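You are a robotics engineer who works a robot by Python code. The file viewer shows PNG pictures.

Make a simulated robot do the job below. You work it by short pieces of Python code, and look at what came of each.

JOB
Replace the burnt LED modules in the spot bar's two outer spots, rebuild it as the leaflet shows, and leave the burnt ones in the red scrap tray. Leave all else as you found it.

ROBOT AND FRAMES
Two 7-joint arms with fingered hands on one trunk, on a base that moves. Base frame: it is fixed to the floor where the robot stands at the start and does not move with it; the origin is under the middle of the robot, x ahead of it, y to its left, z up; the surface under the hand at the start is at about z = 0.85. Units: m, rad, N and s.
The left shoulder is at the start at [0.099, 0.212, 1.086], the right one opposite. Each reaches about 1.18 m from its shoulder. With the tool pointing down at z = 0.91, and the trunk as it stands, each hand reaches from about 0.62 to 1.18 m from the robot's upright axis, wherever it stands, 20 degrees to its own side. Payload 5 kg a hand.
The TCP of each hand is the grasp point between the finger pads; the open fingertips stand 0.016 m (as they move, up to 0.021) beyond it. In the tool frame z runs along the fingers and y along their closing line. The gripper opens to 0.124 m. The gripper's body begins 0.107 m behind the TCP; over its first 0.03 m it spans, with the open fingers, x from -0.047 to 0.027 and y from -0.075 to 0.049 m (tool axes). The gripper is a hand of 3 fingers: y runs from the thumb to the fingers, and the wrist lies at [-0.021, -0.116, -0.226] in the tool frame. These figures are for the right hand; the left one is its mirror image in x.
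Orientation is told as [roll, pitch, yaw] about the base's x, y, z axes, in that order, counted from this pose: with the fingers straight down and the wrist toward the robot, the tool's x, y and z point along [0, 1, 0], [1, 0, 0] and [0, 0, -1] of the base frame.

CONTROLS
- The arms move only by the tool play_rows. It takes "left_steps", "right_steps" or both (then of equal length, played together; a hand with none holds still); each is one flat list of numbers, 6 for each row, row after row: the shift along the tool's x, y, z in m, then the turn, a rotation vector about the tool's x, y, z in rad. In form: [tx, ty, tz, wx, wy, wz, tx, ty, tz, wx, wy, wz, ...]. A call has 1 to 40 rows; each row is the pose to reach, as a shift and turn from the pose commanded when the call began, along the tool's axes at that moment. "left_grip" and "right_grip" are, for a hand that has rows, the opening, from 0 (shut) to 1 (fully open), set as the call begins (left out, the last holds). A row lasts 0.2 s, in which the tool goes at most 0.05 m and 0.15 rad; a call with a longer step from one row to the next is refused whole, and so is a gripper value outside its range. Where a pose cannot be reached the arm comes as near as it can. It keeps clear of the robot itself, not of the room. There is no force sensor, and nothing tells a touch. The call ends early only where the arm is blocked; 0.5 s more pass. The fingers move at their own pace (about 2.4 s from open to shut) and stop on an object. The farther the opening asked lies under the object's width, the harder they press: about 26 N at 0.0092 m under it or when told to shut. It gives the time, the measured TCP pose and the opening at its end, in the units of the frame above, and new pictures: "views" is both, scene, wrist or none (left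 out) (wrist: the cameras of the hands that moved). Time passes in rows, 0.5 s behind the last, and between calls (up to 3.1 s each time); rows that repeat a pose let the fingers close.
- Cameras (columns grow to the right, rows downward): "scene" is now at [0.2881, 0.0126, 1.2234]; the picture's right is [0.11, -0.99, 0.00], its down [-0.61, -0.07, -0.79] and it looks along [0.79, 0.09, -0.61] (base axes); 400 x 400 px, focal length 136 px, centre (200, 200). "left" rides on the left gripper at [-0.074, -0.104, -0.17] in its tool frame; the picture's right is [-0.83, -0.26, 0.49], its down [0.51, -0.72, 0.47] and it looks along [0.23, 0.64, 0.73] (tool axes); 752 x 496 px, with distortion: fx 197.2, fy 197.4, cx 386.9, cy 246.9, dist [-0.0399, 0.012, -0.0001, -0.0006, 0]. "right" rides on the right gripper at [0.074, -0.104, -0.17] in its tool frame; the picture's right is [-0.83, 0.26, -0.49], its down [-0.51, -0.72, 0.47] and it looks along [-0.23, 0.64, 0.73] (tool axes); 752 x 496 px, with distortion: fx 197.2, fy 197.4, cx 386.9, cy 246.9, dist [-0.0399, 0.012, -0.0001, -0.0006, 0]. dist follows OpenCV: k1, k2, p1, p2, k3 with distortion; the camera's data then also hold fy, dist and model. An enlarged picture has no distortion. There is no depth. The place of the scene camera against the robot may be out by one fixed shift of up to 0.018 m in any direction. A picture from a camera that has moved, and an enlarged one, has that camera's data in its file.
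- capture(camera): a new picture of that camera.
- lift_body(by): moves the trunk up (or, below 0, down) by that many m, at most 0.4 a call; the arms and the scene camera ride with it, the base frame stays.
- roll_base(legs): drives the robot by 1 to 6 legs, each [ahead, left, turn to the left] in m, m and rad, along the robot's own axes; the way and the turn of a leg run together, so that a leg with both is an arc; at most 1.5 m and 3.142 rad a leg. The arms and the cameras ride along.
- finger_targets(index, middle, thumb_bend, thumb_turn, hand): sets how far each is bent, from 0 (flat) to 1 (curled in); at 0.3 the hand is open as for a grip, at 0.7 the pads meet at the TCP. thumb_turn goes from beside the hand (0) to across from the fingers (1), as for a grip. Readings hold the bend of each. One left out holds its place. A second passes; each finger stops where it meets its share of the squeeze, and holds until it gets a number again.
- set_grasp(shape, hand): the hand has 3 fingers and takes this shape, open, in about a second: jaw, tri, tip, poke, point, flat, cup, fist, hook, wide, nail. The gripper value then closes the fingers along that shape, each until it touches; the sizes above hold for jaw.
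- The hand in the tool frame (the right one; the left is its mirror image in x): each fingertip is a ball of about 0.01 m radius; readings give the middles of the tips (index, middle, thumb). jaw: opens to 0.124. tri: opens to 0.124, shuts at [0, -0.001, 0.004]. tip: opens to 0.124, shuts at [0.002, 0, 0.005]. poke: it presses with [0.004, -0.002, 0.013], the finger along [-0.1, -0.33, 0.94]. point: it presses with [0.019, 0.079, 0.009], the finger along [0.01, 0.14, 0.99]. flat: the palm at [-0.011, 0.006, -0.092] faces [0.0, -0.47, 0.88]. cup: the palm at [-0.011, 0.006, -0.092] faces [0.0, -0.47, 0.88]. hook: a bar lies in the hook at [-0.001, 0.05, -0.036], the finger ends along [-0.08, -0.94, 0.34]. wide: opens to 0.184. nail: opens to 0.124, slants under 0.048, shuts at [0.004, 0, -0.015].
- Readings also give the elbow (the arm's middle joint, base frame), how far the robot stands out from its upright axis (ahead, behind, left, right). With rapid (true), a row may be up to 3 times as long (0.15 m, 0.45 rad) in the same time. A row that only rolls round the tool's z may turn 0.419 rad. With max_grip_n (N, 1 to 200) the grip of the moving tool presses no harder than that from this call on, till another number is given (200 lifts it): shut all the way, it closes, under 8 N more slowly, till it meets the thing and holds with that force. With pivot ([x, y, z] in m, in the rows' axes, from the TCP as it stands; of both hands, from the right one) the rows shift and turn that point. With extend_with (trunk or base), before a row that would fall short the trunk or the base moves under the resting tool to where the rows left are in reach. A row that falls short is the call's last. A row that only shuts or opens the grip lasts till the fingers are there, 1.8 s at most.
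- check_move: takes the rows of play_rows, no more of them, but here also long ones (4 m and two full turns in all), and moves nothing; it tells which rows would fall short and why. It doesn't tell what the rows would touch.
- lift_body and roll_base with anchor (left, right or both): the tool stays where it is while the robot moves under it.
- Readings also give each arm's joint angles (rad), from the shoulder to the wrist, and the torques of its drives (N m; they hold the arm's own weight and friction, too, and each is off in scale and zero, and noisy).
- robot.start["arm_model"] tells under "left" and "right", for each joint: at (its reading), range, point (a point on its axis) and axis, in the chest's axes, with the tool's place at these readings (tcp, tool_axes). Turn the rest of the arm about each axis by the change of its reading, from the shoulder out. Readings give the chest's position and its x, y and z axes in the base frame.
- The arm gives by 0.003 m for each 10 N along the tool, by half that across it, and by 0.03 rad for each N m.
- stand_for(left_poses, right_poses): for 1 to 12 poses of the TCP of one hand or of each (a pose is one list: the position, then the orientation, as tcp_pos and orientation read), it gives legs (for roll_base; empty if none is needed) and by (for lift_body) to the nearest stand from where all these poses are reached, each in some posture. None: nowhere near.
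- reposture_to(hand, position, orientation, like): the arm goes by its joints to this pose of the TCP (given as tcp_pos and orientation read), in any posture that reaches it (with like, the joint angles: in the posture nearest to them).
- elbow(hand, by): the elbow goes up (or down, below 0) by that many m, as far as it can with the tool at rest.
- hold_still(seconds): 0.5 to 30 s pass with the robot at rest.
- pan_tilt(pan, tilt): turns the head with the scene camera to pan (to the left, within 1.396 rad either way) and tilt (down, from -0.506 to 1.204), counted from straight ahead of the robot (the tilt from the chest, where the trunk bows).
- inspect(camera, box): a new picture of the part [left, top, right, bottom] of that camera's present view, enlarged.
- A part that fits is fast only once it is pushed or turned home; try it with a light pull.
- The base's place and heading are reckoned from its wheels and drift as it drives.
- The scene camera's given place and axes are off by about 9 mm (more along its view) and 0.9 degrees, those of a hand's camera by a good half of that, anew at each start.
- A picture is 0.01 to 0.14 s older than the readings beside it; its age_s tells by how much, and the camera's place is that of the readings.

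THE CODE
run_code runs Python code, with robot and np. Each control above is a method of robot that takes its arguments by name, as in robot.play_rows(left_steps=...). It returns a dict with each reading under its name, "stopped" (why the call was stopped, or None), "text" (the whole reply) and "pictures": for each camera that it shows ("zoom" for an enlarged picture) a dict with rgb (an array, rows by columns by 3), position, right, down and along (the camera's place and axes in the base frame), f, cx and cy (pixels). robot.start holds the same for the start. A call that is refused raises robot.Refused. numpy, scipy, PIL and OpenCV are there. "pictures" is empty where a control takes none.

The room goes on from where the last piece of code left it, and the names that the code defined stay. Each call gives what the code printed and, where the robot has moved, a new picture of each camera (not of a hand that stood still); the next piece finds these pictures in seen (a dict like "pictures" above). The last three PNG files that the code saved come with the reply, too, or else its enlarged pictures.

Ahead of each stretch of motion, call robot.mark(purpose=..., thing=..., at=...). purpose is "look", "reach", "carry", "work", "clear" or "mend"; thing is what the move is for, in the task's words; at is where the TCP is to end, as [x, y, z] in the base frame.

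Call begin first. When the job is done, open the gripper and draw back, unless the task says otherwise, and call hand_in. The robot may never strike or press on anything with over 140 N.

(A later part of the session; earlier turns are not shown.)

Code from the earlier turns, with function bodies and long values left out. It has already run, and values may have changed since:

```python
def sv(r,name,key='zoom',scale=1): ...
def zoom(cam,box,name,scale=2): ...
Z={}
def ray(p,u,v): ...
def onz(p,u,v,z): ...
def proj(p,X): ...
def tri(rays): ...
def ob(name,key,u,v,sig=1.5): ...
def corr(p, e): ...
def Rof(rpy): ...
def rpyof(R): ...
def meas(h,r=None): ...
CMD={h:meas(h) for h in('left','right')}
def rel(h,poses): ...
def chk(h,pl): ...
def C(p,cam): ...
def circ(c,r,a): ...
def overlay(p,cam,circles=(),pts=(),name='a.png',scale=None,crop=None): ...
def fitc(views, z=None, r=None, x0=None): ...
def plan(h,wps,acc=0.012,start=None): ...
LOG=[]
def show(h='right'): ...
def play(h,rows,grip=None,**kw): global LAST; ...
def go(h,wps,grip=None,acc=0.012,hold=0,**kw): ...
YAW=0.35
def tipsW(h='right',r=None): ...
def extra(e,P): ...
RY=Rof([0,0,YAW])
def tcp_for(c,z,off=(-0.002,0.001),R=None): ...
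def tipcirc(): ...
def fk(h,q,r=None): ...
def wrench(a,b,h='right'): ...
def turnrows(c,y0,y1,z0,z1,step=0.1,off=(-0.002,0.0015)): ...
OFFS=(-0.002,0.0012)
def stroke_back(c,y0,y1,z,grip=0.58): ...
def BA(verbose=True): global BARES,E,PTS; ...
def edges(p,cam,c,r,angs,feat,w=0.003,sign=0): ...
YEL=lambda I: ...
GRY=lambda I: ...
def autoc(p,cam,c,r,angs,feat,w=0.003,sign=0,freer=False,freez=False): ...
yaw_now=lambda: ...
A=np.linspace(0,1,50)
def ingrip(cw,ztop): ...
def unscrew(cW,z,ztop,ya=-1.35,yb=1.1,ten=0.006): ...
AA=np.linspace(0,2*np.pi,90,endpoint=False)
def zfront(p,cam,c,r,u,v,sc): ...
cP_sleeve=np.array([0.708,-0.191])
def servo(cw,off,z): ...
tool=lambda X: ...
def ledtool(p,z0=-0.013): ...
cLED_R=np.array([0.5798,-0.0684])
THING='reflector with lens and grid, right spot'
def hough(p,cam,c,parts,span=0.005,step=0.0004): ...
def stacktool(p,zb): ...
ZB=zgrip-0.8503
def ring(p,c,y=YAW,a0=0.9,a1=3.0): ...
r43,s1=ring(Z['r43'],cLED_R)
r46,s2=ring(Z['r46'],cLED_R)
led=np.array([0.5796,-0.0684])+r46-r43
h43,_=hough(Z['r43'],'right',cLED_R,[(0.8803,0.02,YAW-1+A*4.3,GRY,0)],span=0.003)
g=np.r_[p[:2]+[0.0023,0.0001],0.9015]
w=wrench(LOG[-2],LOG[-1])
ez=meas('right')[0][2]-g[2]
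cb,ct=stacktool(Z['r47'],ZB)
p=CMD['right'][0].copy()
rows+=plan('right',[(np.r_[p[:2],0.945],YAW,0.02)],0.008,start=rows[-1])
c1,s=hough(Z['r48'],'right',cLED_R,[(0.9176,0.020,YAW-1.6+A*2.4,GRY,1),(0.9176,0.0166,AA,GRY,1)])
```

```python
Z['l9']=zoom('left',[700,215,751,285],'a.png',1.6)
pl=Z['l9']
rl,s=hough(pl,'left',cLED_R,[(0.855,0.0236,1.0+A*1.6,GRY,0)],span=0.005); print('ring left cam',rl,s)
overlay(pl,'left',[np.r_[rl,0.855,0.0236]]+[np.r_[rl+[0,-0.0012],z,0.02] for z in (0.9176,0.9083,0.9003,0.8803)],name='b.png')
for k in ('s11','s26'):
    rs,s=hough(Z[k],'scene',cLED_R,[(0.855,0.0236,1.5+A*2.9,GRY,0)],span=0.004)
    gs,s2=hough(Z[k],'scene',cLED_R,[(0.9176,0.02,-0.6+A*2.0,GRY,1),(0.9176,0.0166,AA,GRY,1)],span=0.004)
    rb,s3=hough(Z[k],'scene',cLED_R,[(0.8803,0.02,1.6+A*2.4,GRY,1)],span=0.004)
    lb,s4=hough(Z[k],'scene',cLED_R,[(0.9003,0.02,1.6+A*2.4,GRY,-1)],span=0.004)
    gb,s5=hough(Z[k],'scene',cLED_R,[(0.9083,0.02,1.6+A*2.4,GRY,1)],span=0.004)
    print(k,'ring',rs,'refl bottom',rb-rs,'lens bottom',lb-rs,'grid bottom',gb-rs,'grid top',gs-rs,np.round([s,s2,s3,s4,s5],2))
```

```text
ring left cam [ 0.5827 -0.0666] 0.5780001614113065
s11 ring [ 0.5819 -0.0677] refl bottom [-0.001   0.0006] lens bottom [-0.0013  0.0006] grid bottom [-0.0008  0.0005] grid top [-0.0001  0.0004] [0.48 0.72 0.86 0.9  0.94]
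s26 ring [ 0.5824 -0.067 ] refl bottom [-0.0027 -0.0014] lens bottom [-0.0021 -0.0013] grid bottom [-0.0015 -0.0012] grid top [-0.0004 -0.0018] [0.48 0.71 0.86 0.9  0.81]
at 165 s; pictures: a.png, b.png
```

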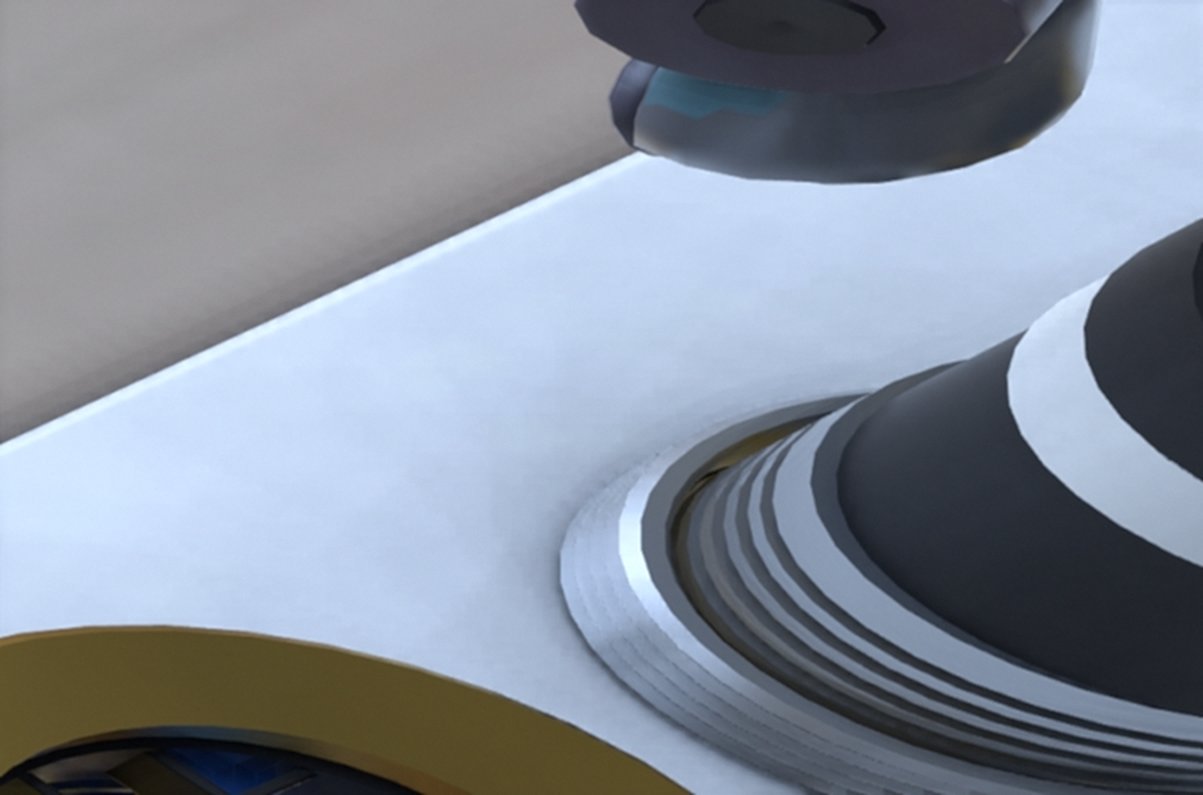

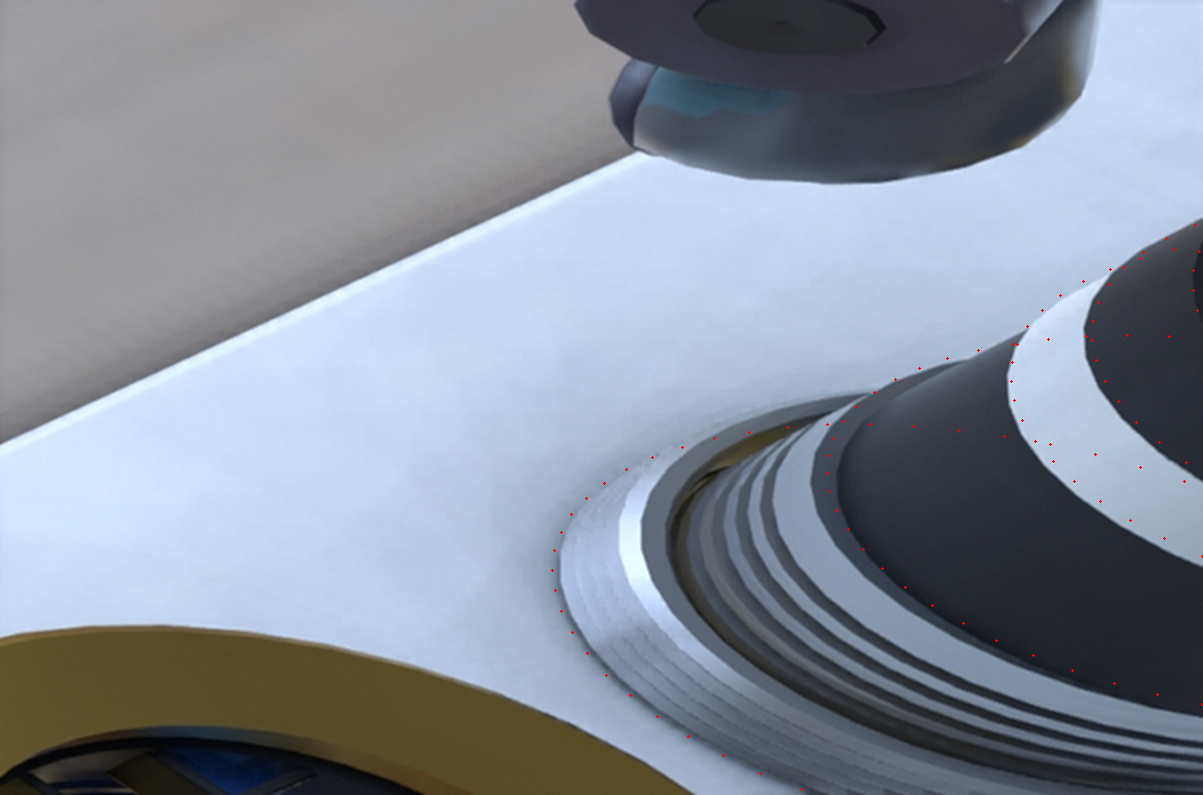

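```python
THING='brass sleeve of the right spot'
g=tcp_for(cP_sleeve-[0.001,-0.0005],0.94,OFFS); p=CMD['right'][0].copy()
robot.mark(purpose='reach',thing=THING,at=list(tcp_for(cP_sleeve,0.899)))
go('right',[(np.r_[(p[:2]+g[:2])/2,0.96],YAW,0.04,0.05),(np.r_[g[:2],0.955],YAW,0.03,0.01),(g,YAW,0.02)],grip=0.64)
Z['r49']=zoom('right',[330,245,430,345],'a.png',1.6)
c1,s=hough(Z['r49'],'right',cP_sleeve,[(0.917,0.0172,AA,GRY,0)]);print('sleeve',c1,s)
overlay(Z['r49'],'right',[np.r_[c1,0.917,0.0172],np.r_[c1,0.8505,0.028]],name='a.png')
```

```text
t 166.9 tcp [ 0.7052 -0.1905  0.9402] rpy [0.002, 0.002, 0.352] err [ 0.     -0.0015  0.0002] w 0.0792 stopped None
 tips [[0.0091, 0.0489, 0.005], [-0.0168, 0.0488, 0.0052], [0.0009, -0.0497, 0.0045]] bend [0.45, 0.44, 0.45, 0.99]
 q [2.539, 1.065, -1.794, 2.121, -1.84, 1.066, -2.335] tau [31.09, -6.88, 16.65, -2.13, -0.7, -0.98, 0.22] elbow [0.3504, -0.6119, 1.1678] chest [0.0823, -0.0003, 1.0998]
sleeve [ 0.7067 -0.1926] 0.8174786519217612
at 167 s; pictures: scene, right, a.png
```

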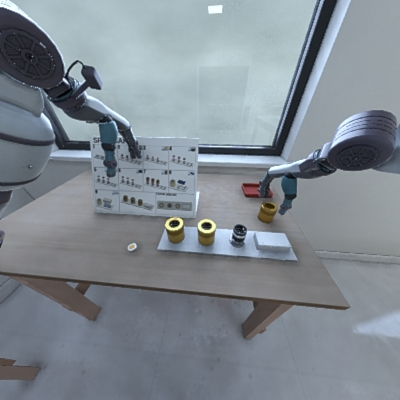

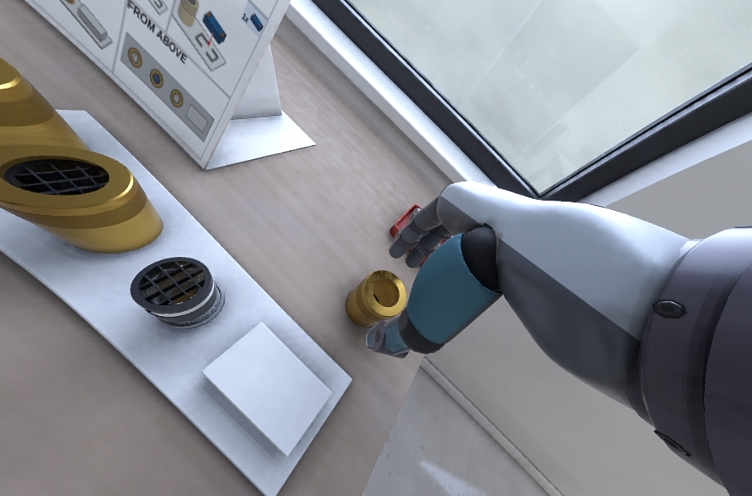

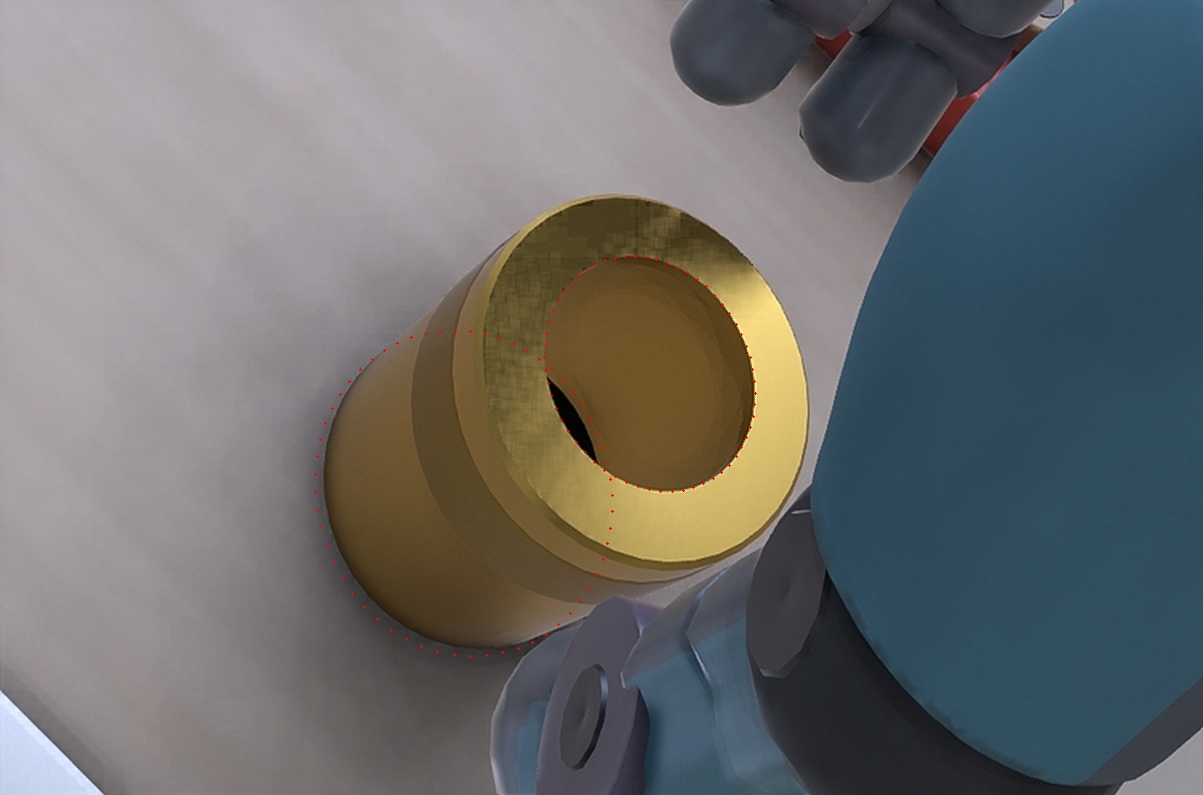

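```python
cbm,s=hough(Z['r49'],'right',cP_sleeve,[(0.8503,0.0278,YAW+1.2+A*2.3,YEL,-1)]);print('bottom',cbm,s)
for z in (0.914,0.9155,0.917): print(z,hough(Z['r49'],'right',cP_sleeve,[(z,0.0172,AA,GRY,0)],span=0.003))
g=servo(cbm,(-0.0025,0.0008),0.8985)
go('right',[(g+[0,0,0.025],YAW,0.015,0.008),(g,YAW,0.012)],acc=0.008)
play('right',[CMD['right']],grip=0.0,max_grip_n=20)
ZBS=meas('right')[0][2]-0.8503; print('bottom below TCP',ZBS,tipcirc())
HSL=0.065
def sleevetool(p,zb):
    pm,Rm=meas('right'); y=yaw_now(); c0=pm+Rm@np.array([-0.002,0,zb]); z=c0[2]
    cb,s=hough(p,'right',c0,[(z,0.0278,y+1.2+A*1.6,YEL,-1)],span=0.005)
    ct,s2=hough(p,'right',c0,[(z+HSL,0.0172,y+0.3+A*3.0,GRY,0)],span=0.005)
    print('foot',cb,Rm.T@(np.r_[cb,z]-pm),round(s,2),'top',ct,Rm.T@(np.r_[ct,z+HSL]-pm),round(s2,2)); return np.r_[cb,z],np.r_[ct,z+HSL]
Z['r50']=zoom('right',[340,245,440,345],'a.png',1.6)
cb,ct=sleevetool(Z['r50'],ZBS)
cRing=np.array([0.5812,-0.0676])
R11=Rof([0,0,1.1])
g=tcp_for(cRing-[0.001,-0.0005],0.9176+ZBS+0.008,(-0.0025,0.0),R11); p=CMD['right'][0].copy()
robot.mark(purpose='carry',thing=THING,at=list(tcp_for(cRing,0.861+ZBS,(-0.0025,0),R11)))
go('right',[(np.r_[p[:2],0.99],YAW,0.025,0.04),(np.r_[g[:2],0.992],1.1,0.035,0.012),(g,1.1,0.01)],acc=0.008)
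Z['r51']=zoom('right',[325,245,435,355],'b.png',1.6)
Z['s27']=zoom('scene',[205,190,272,257],'c.png',2.5)
cb,ct=sleevetool(Z['r51'],ZBS); print(ring(Z['r51'],cRing,1.1))
```

```text
bottom [ 0.7084 -0.1929] 0.5340189756150215
0.914 (array([ 0.7087, -0.193 ]), np.float64(0.7639610768283831))
0.9155 (array([ 0.7077, -0.1927]), np.float64(0.8145889561736436))
0.917 (array([ 0.7067, -0.1926]), np.float64(0.8174786519217612))
t 168.3 tcp [ 0.7072 -0.1895  0.8978] rpy [0.002, 0.002, 0.352] err [ 0.0004 -0.0001 -0.0007] w 0.0792 stopped None
 tips [[0.0091, 0.0489, 0.005], [-0.0168, 0.0488, 0.0052], [0.0009, -0.0497, 0.0045]] bend [0.45, 0.44, 0.45, 0.99]
 q [2.491, 1.063, -1.827, 2.128, -1.918, 1.021, -2.302] tau [31.47, -4.56, 16.6, -1.61, -0.65, -1.04, 0.17] elbow [0.3558, -0.6145, 1.1538] chest [0.0837, -0.0004, 1.0987]
t 170.4 tcp [ 0.7072 -0.1895  0.8975] rpy [0.002, 0.002, 0.352] err [ 0.0004 -0.0001 -0.001 ] w 0.0456 stopped None
 tips [[0.0091, 0.0306, 0.0054], [-0.016, 0.0307, 0.0044], [0.0007, -0.0354, 0.0044]] bend [0.56, 0.56, 0.55, 1.0]
 q [2.489, 1.063, -1.827, 2.128, -1.918, 1.019, -2.302] tau [32.23, -5.08, 17.33, -1.65, -0.59, -1.01, 0.2] elbow [0.3558, -0.6145, 1.1538] chest [0.0838, -0.0004, 1.0987]
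bottom below TCP 0.04720000000000002 (array([-0.0036, -0.0013]), np.float64(0.034346324273576756))
foot [ 0.707  -0.1926] [-0.0029 -0.0012  0.0472] 0.56 top [ 0.7059 -0.1924] [-0.0022 -0.0023 -0.0178] 0.51
t 173.9 tcp [ 0.5778 -0.0675  0.9723] rpy [-0.001, 0.003, 1.097] err [-0.0002 -0.0015 -0.0005] w 0.0448 stopped None
 tips [[0.0091, 0.0306, 0.0054], [-0.016, 0.0307, 0.0044], [0.0007, -0.0354, 0.0044]] bend [0.56, 0.56, 0.55, 1.0]
 q [2.531, 0.981, -1.672, 2.257, -1.447, 0.956, -2.932] tau [30.8, -4.16, 16.04, -3.33, -0.03, -1.48, 0.24] elbow [0.3776, -0.59, 1.1816] chest [0.0827, -0.0005, 1.0996]
foot [ 0.5785 -0.069 ] [-0.0012 -0.0009  0.0472] 0.81 top [ 0.5788 -0.0696] [-0.0018 -0.0014 -0.0178] 0.96
(array([ 0.585 , -0.0645]), np.float64(0.619156612153595))
at 174 s; pictures: scene, right, a.png, b.png, c.png
```

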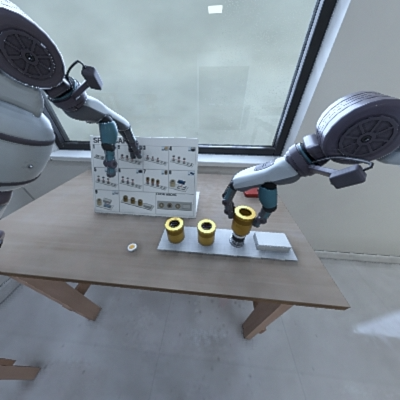

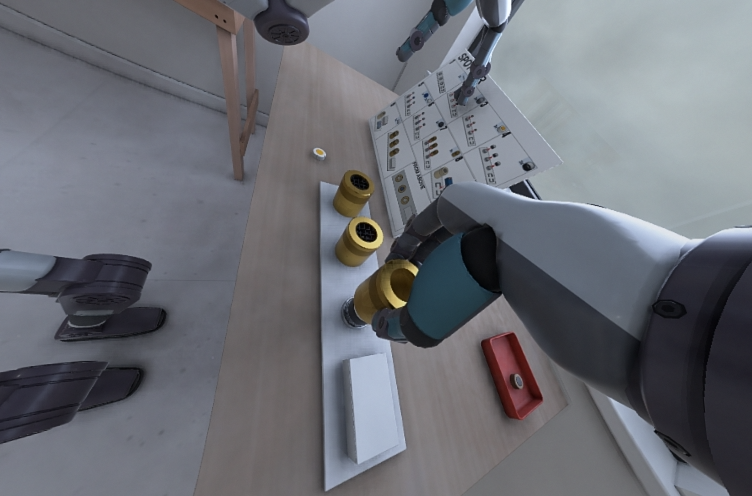

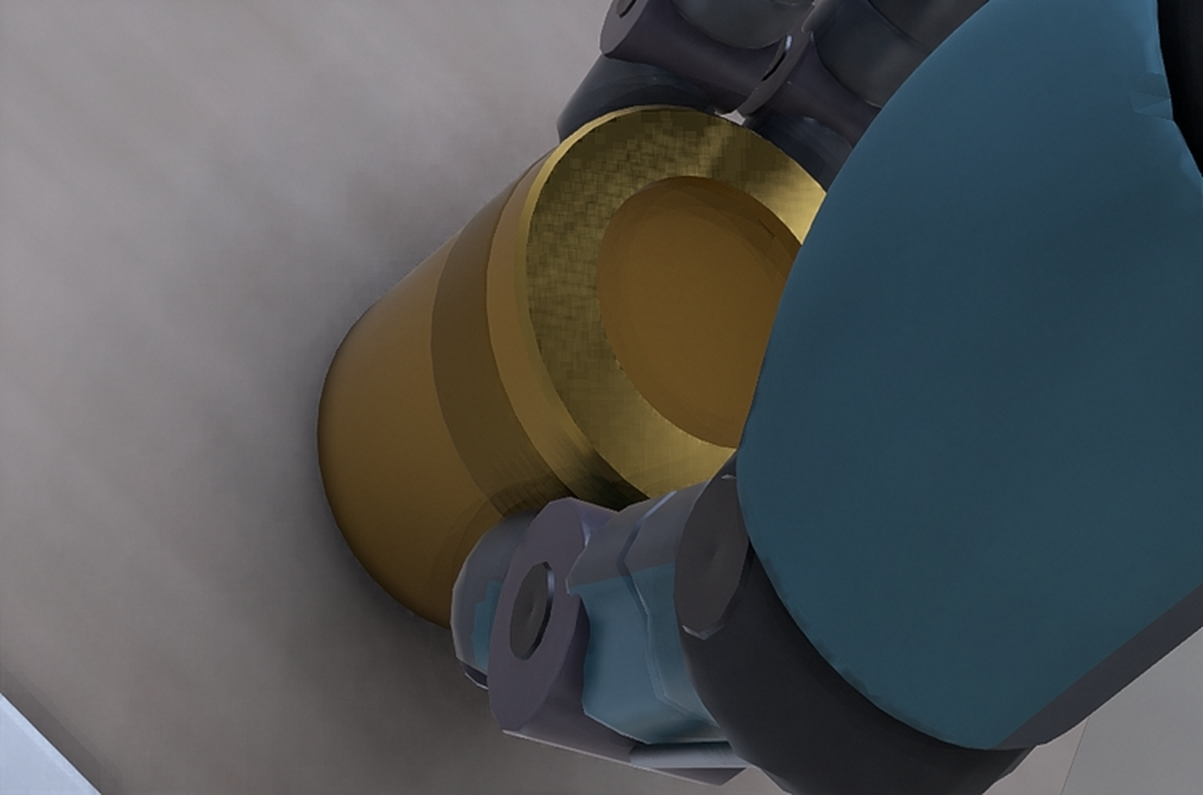

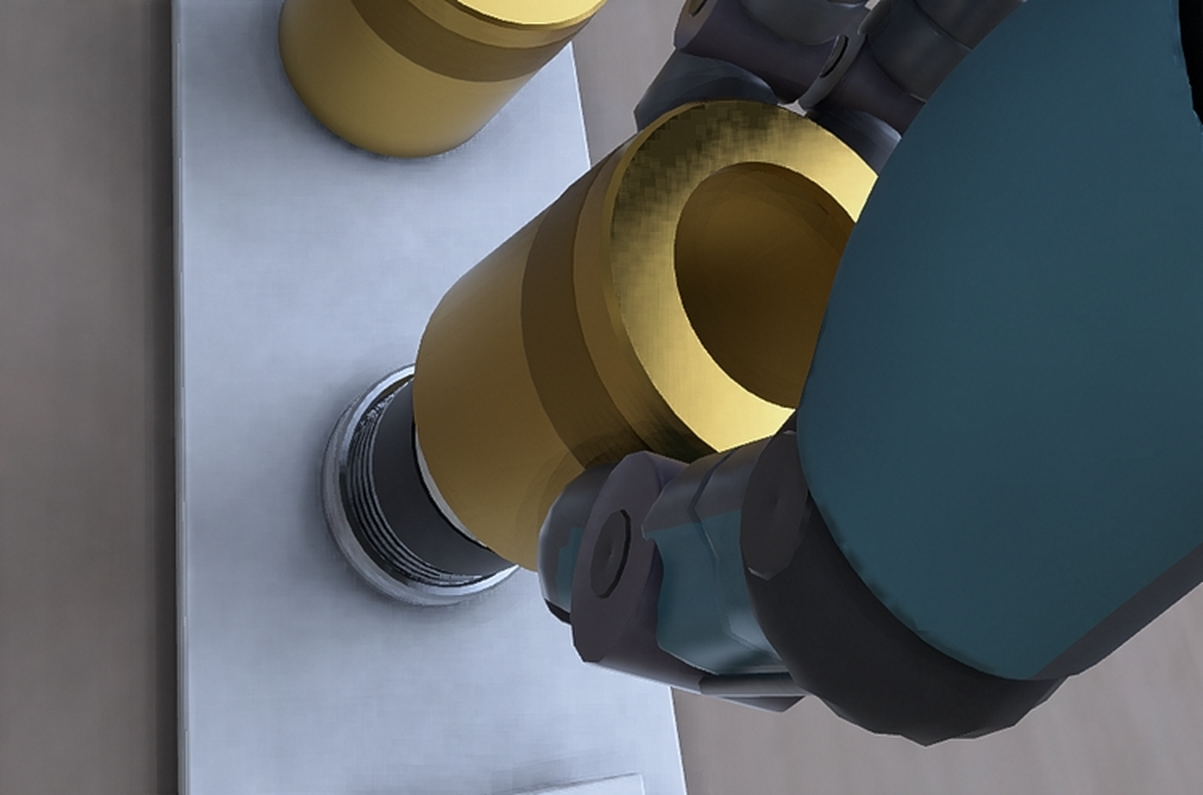

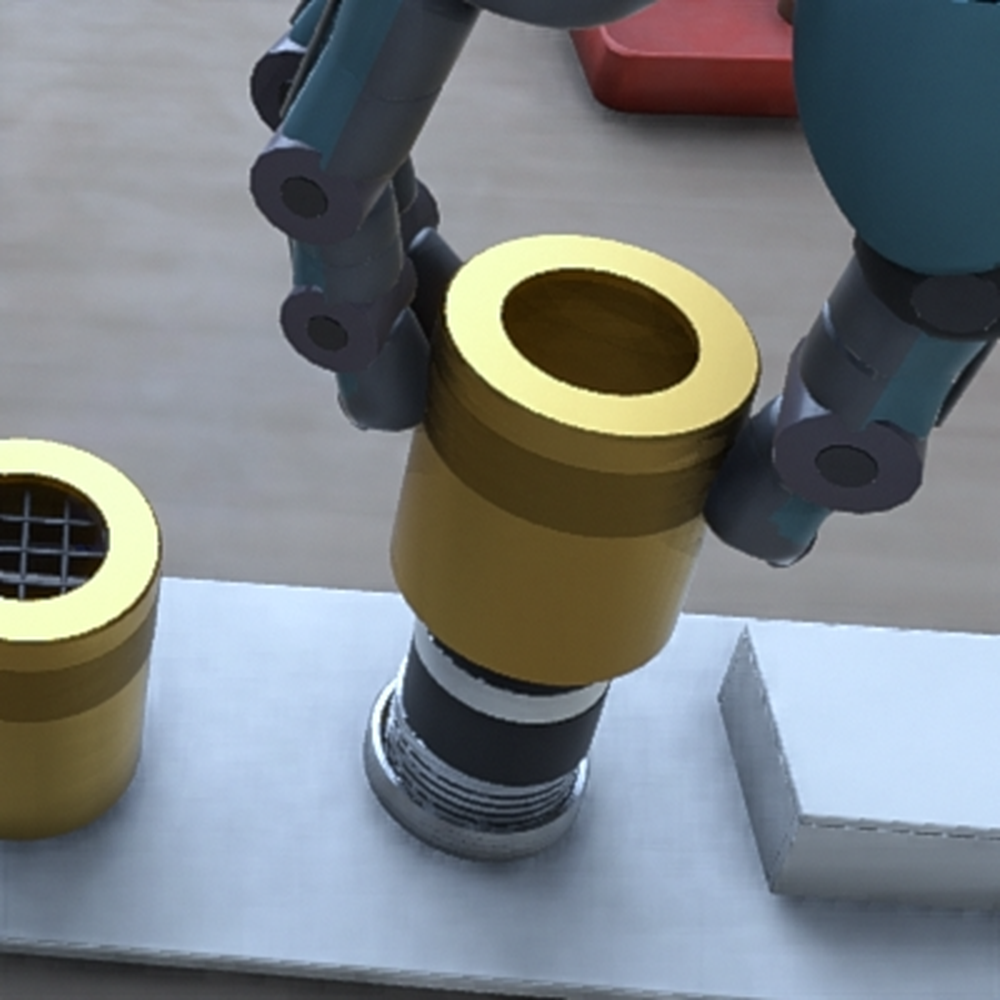

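```python
rm=fitc([(Z['r51'],'right',[(322,475),(360,572),(437,607),(335,415),(490,594)],1.6)],z=0.855,r=0.0233);print(rm)
rs,s=hough(Z['s27'],'scene',cRing,[(0.855,0.0236,1.5+A*2.9,GRY,0)],span=0.004)
fs,s=hough(Z['s27'],'scene',cRing,[(cb[2],0.0278,1.5+A*2.9,YEL,-1)],span=0.005); print('scene ring',rs,'foot',fs)
d=np.clip(rm[0][:2]-[0.0003,0.0005]-cb[:2],-0.004,0.004); print('shift',d)
p=CMD['right'][0].copy(); g=np.r_[p[:2]+d,0.869+ZBS]
go('right',[(np.r_[g[:2],p[2]-0.004],1.1,0.004,0.001),(g,1.1,0.01)],acc=0.004)
print(wrench(LOG[-2],LOG[-1]))
Z['r52']=zoom('right',[335,245,435,345],'b.png',1.6)
Z['s28']=zoom('scene',[205,190,272,257],'c.png',2.5)
cb,ct=sleevetool(Z['r52'],ZBS)
```

```text
(array([ 0.5815, -0.0675,  0.855 ,  0.0233]), 0.0010154363315768235)
scene ring [ 0.5818 -0.0677] foot [ 0.5779 -0.0677]
shift [0.0028 0.001 ]
t 176.0 tcp [ 0.5818 -0.0659  0.9158] rpy [-0.001, 0.001, 1.097] err [ 0.001  -0.0009 -0.0004] w 0.0448 stopped None
 tips [[0.0091, 0.0306, 0.0054], [-0.016, 0.0307, 0.0044], [0.0007, -0.0354, 0.0044]] bend [0.56, 0.56, 0.55, 1.0]
 q [2.487, 0.983, -1.745, 2.276, -1.553, 0.885, -2.909] tau [30.54, -4.33, 15.89, -1.98, -0.1, -1.47, 0.24] elbow [0.3825, -0.5892, 1.1616] chest [0.0839, 0.0003, 1.0948]
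[-3.1732  0.2467 -1.0255  0.0388 -0.8201 -0.4189]
foot [ 0.5806 -0.0671] [ 0.0006 -0.0015  0.0472] 0.79 top [ 0.581  -0.0677] [-0.0001 -0.002  -0.0178] 0.99
at 176 s; pictures: scene, right, b.png, c.png
```

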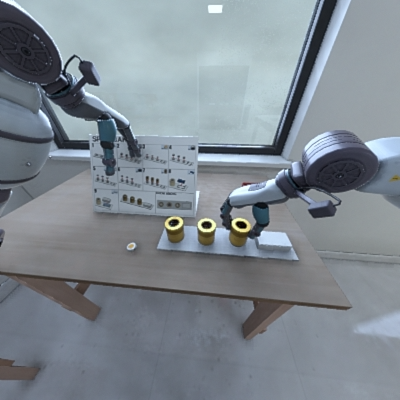

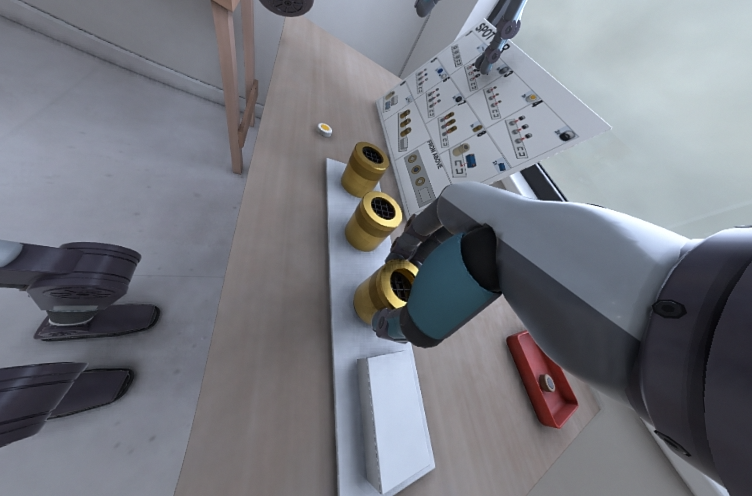

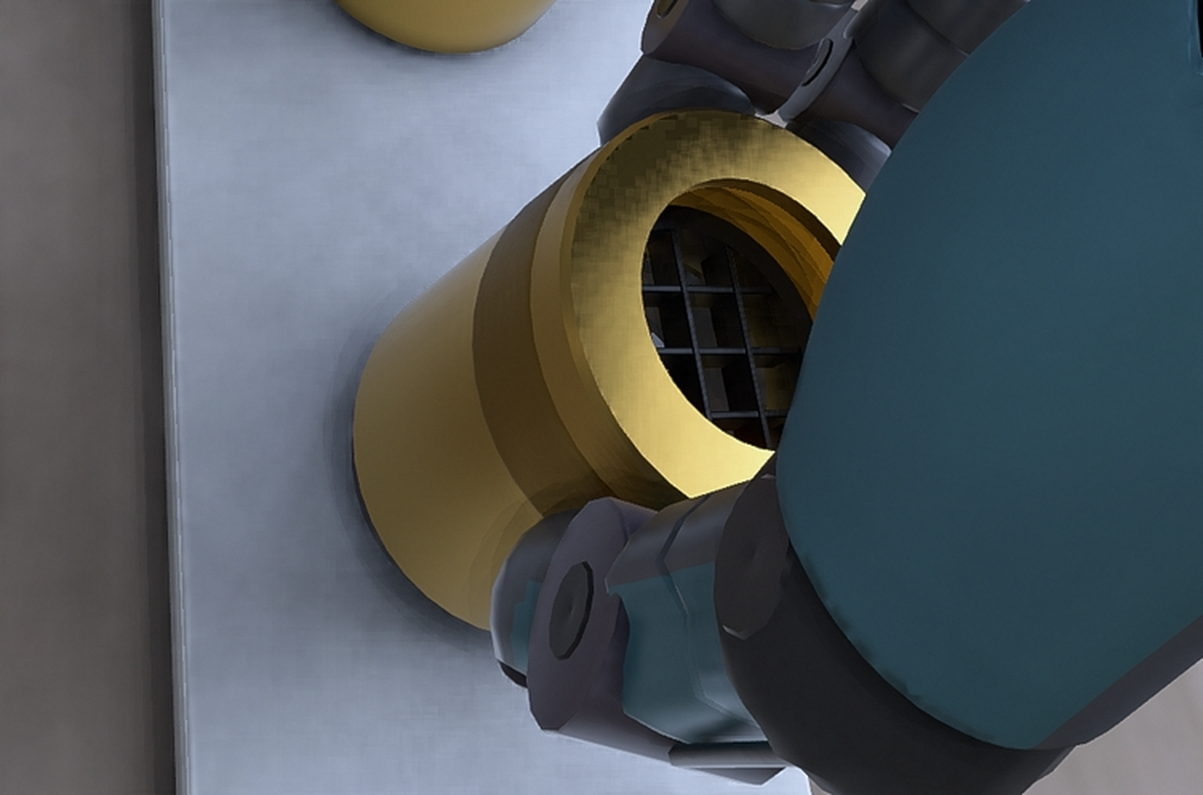

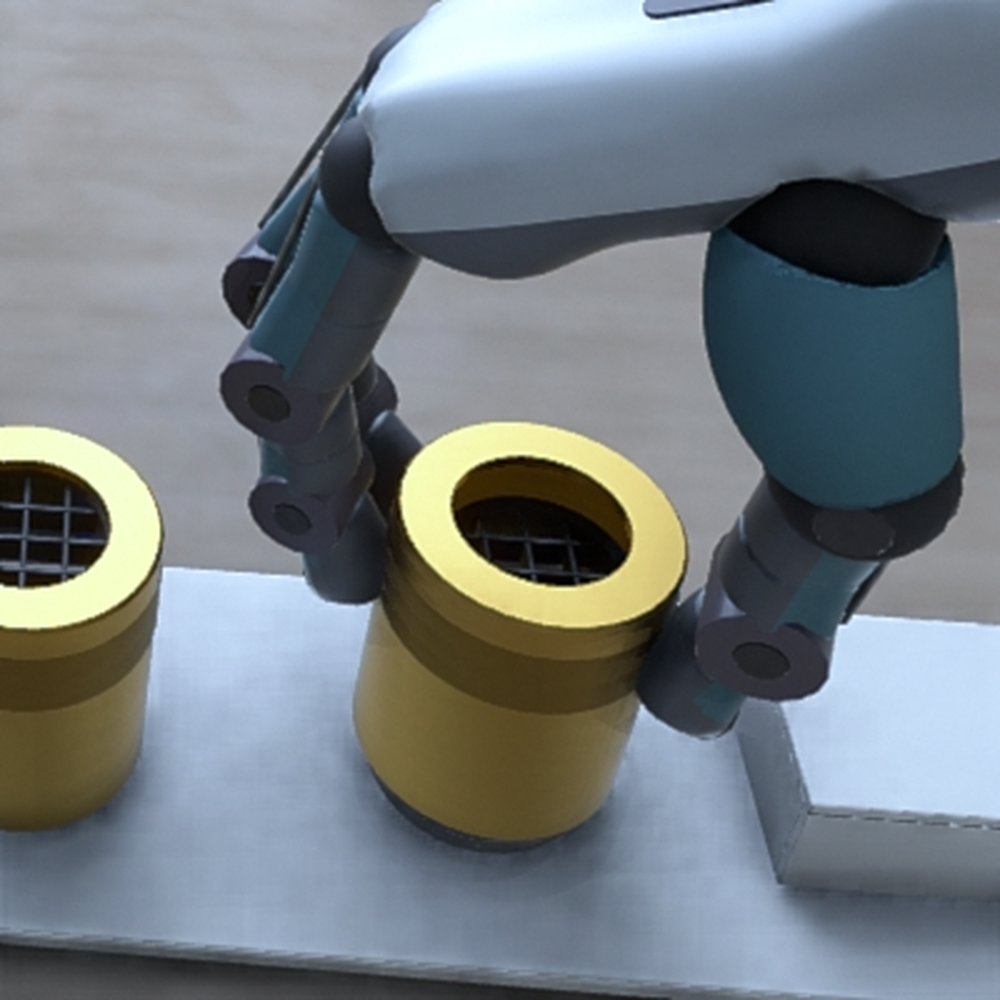

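```python
robot.mark(purpose='work',thing=THING,at=list(tcp_for(cRing,0.903)))
p=CMD['right'][0].copy(); g=np.r_[p[:2]+[0.0004,-0.0003],0.906]
go('right',[(g,1.1,0.003)],acc=0.003)
print(wrench(LOG[-2],LOG[-1]))
Z['r53']=zoom('right',[345,245,435,335],'b.png',1.6)
Z['s28']=zoom('scene',[205,195,272,262],'c.png',2.5)
cb,ct=sleevetool(Z['r53'],ZBS)
```

```text
t 177.2 tcp [ 0.5796 -0.0654  0.9113] rpy [-0.003, -0.002, 1.098] err [-0.0016 -0.0001  0.0053] w 0.0449 stopped None
 tips [[0.0091, 0.0306, 0.0054], [-0.0159, 0.0299, 0.0059], [0.0009, -0.0363, 0.0039]] bend [0.57, 0.57, 0.56, 1.0]
 q [2.477, 0.983, -1.747, 2.278, -1.567, 0.88, -2.906] tau [24.07, -3.66, 9.79, -2.44, -0.8, 0.25, -0.07] elbow [0.3825, -0.5869, 1.1593] chest [0.0834, -0.0006, 1.0946]
[  2.2873  -1.7985 -13.6541   0.1448  -0.1663  -0.0566]
foot [ 0.5796 -0.0672] [-0.0007 -0.0017  0.0472] 0.83 top [ 0.5796 -0.0672] [-0.0009 -0.0015 -0.0178] 0.98
at 177 s; pictures: scene, right, b.png, c.png
```

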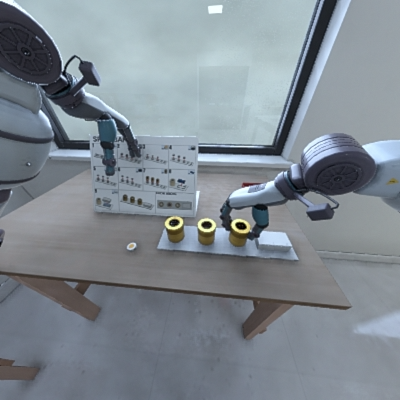

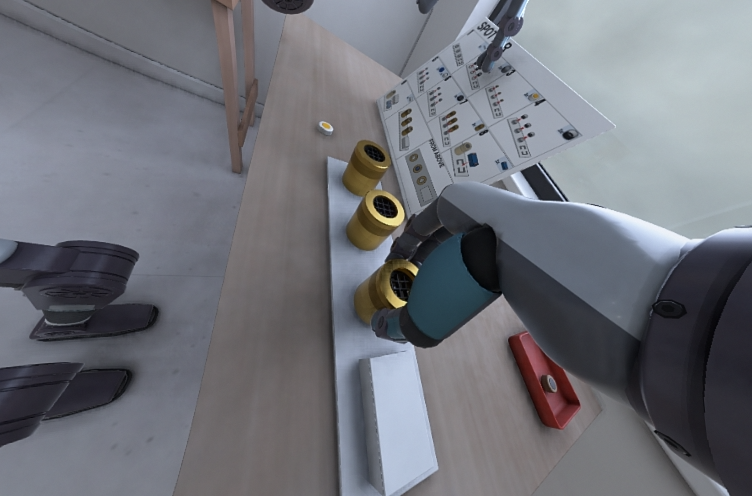

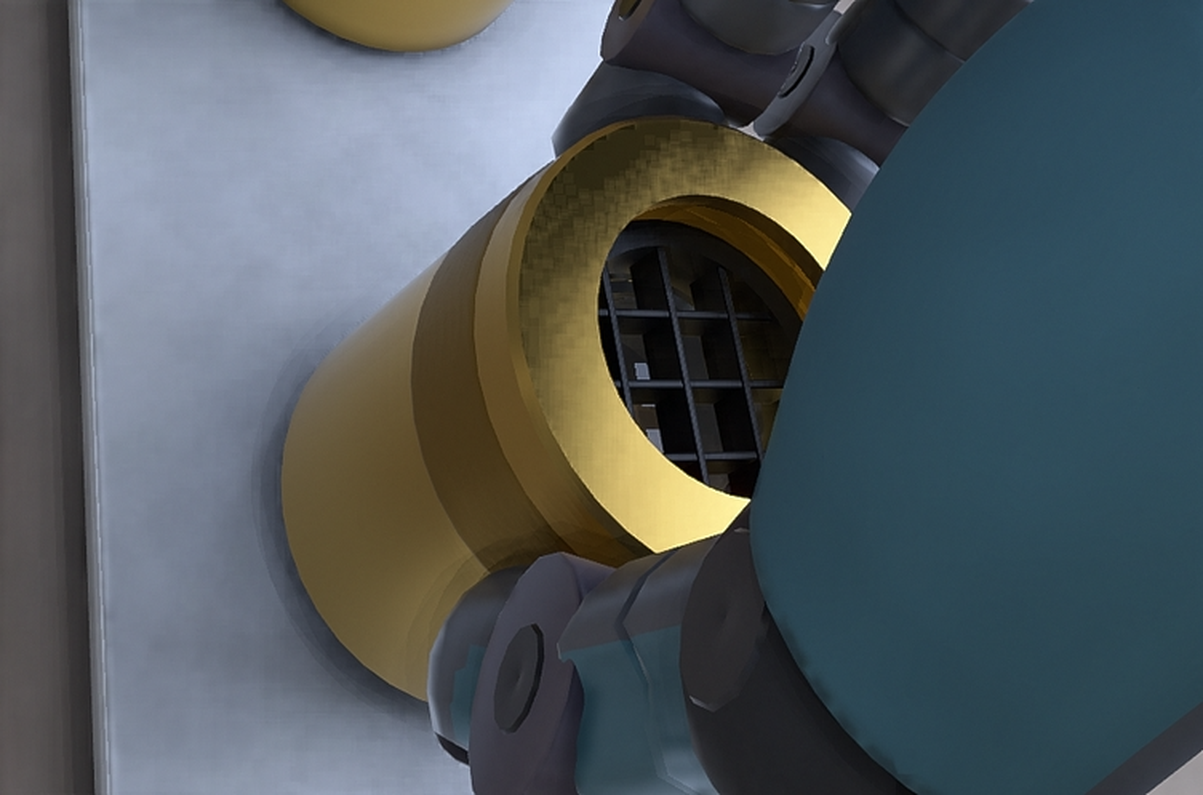

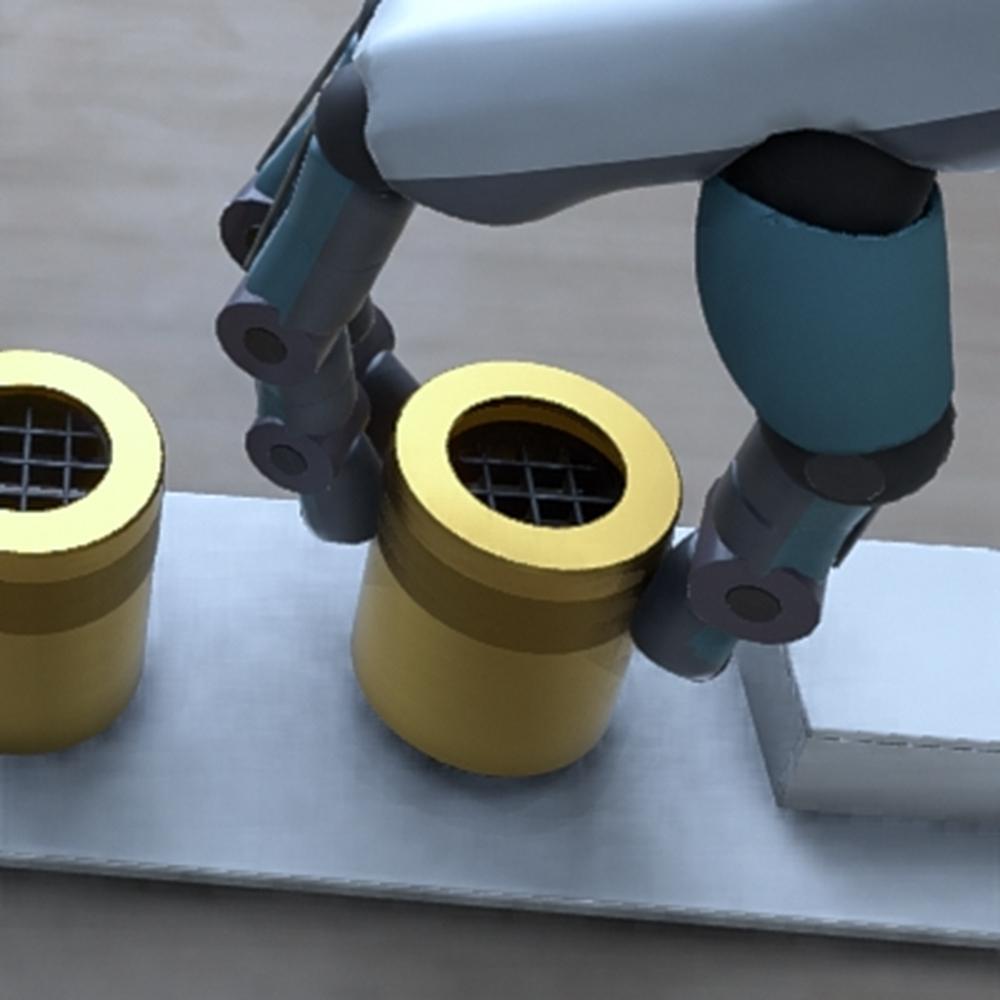

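```python
def height(p,cs,cm=(0.579,0.033),arc=AA):
    a,s1=hough(p,'scene',np.array(cs)+[0.002,0],[(0.9205,0.0172,arc,GRY,1)],span=0.006)
    b,s2=hough(p,'scene',cm,[(0.9205,0.0172,AA[(AA>3.0)|(AA<0.4)],GRY,1)],span=0.004)
    return a-b,round(s1,2),round(s2,2)
print('orig',height(Z['s6'],cRing),'now',height(Z['s28'],cRing))
cS=np.array([0.5806,-0.0672]); o=(-0.0008,-0.0016)
play('right',turnrows(cS,1.1,0.8,0.906,0.908,0.1,o)+turnrows(cS,0.8,-1.35,0.908,0.9072,0.148,o)); SCREW=2.45
p,Rr=CMD['right']; p=p.copy(); z1=meas('right')[0][2]
play('right',[(p+[0,0,dz],Rr) for dz in (0.003,0.006,0.008)])
print('rose',meas('right')[0][2]-z1,wrench(LOG[-2],LOG[-1]))
Z['s29']=zoom('scene',[195,195,262,262],'c.png',2.5)
Z['r54']=zoom('right',[345,245,435,335],'b.png',1.6)
```

```text
orig (array([ 0.0027, -0.1008]), np.float64(0.96), np.float64(0.99)) now (array([ 0.0081, -0.1029]), np.float64(0.97), np.float64(0.99))
t 181.5 tcp [ 0.5828 -0.0689  0.911 ] rpy [0.003, -0.001, -1.351] err [ 0.0011 -0.0003  0.0038] w 0.0448 stopped None
 tips [[0.0091, 0.0306, 0.0054], [-0.0158, 0.0311, 0.0046], [0.0001, -0.0358, 0.0039]] bend [0.56, 0.57, 0.56, 1.0]
 q [2.658, 0.433, -1.916, 2.135, -1.419, 1.873, -0.206] tau [29.59, -0.11, 9.88, -0.62, 1.11, 0.85, -0.16] elbow [0.5098, -0.3842, 1.27] chest [0.0834, -0.0003, 1.0959]
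t 182.1 tcp [ 0.5834 -0.069   0.9116] rpy [0.002, 0.004, -1.35] err [ 0.0017 -0.0004 -0.0036] w 0.0441 stopped None
 tips [[0.0091, 0.0306, 0.0054], [-0.0164, 0.0302, 0.005], [0.0001, -0.0358, 0.0039]] bend [0.56, 0.57, 0.57, 1.0]
 q [2.66, 0.436, -1.915, 2.136, -1.417, 1.873, -0.208] tau [38.91, 1.39, 14.57, -3.87, -0.23, 2.94, 0.18] elbow [0.5069, -0.3837, 1.2704] chest [0.0843, 0.0008, 1.0957]
rose 0.0005999999999999339 [ 3.4145 -0.5525 16.9376 -0.1618  0.1794 -0.1125]
at 182 s; pictures: scene, right, c.png, b.png
```

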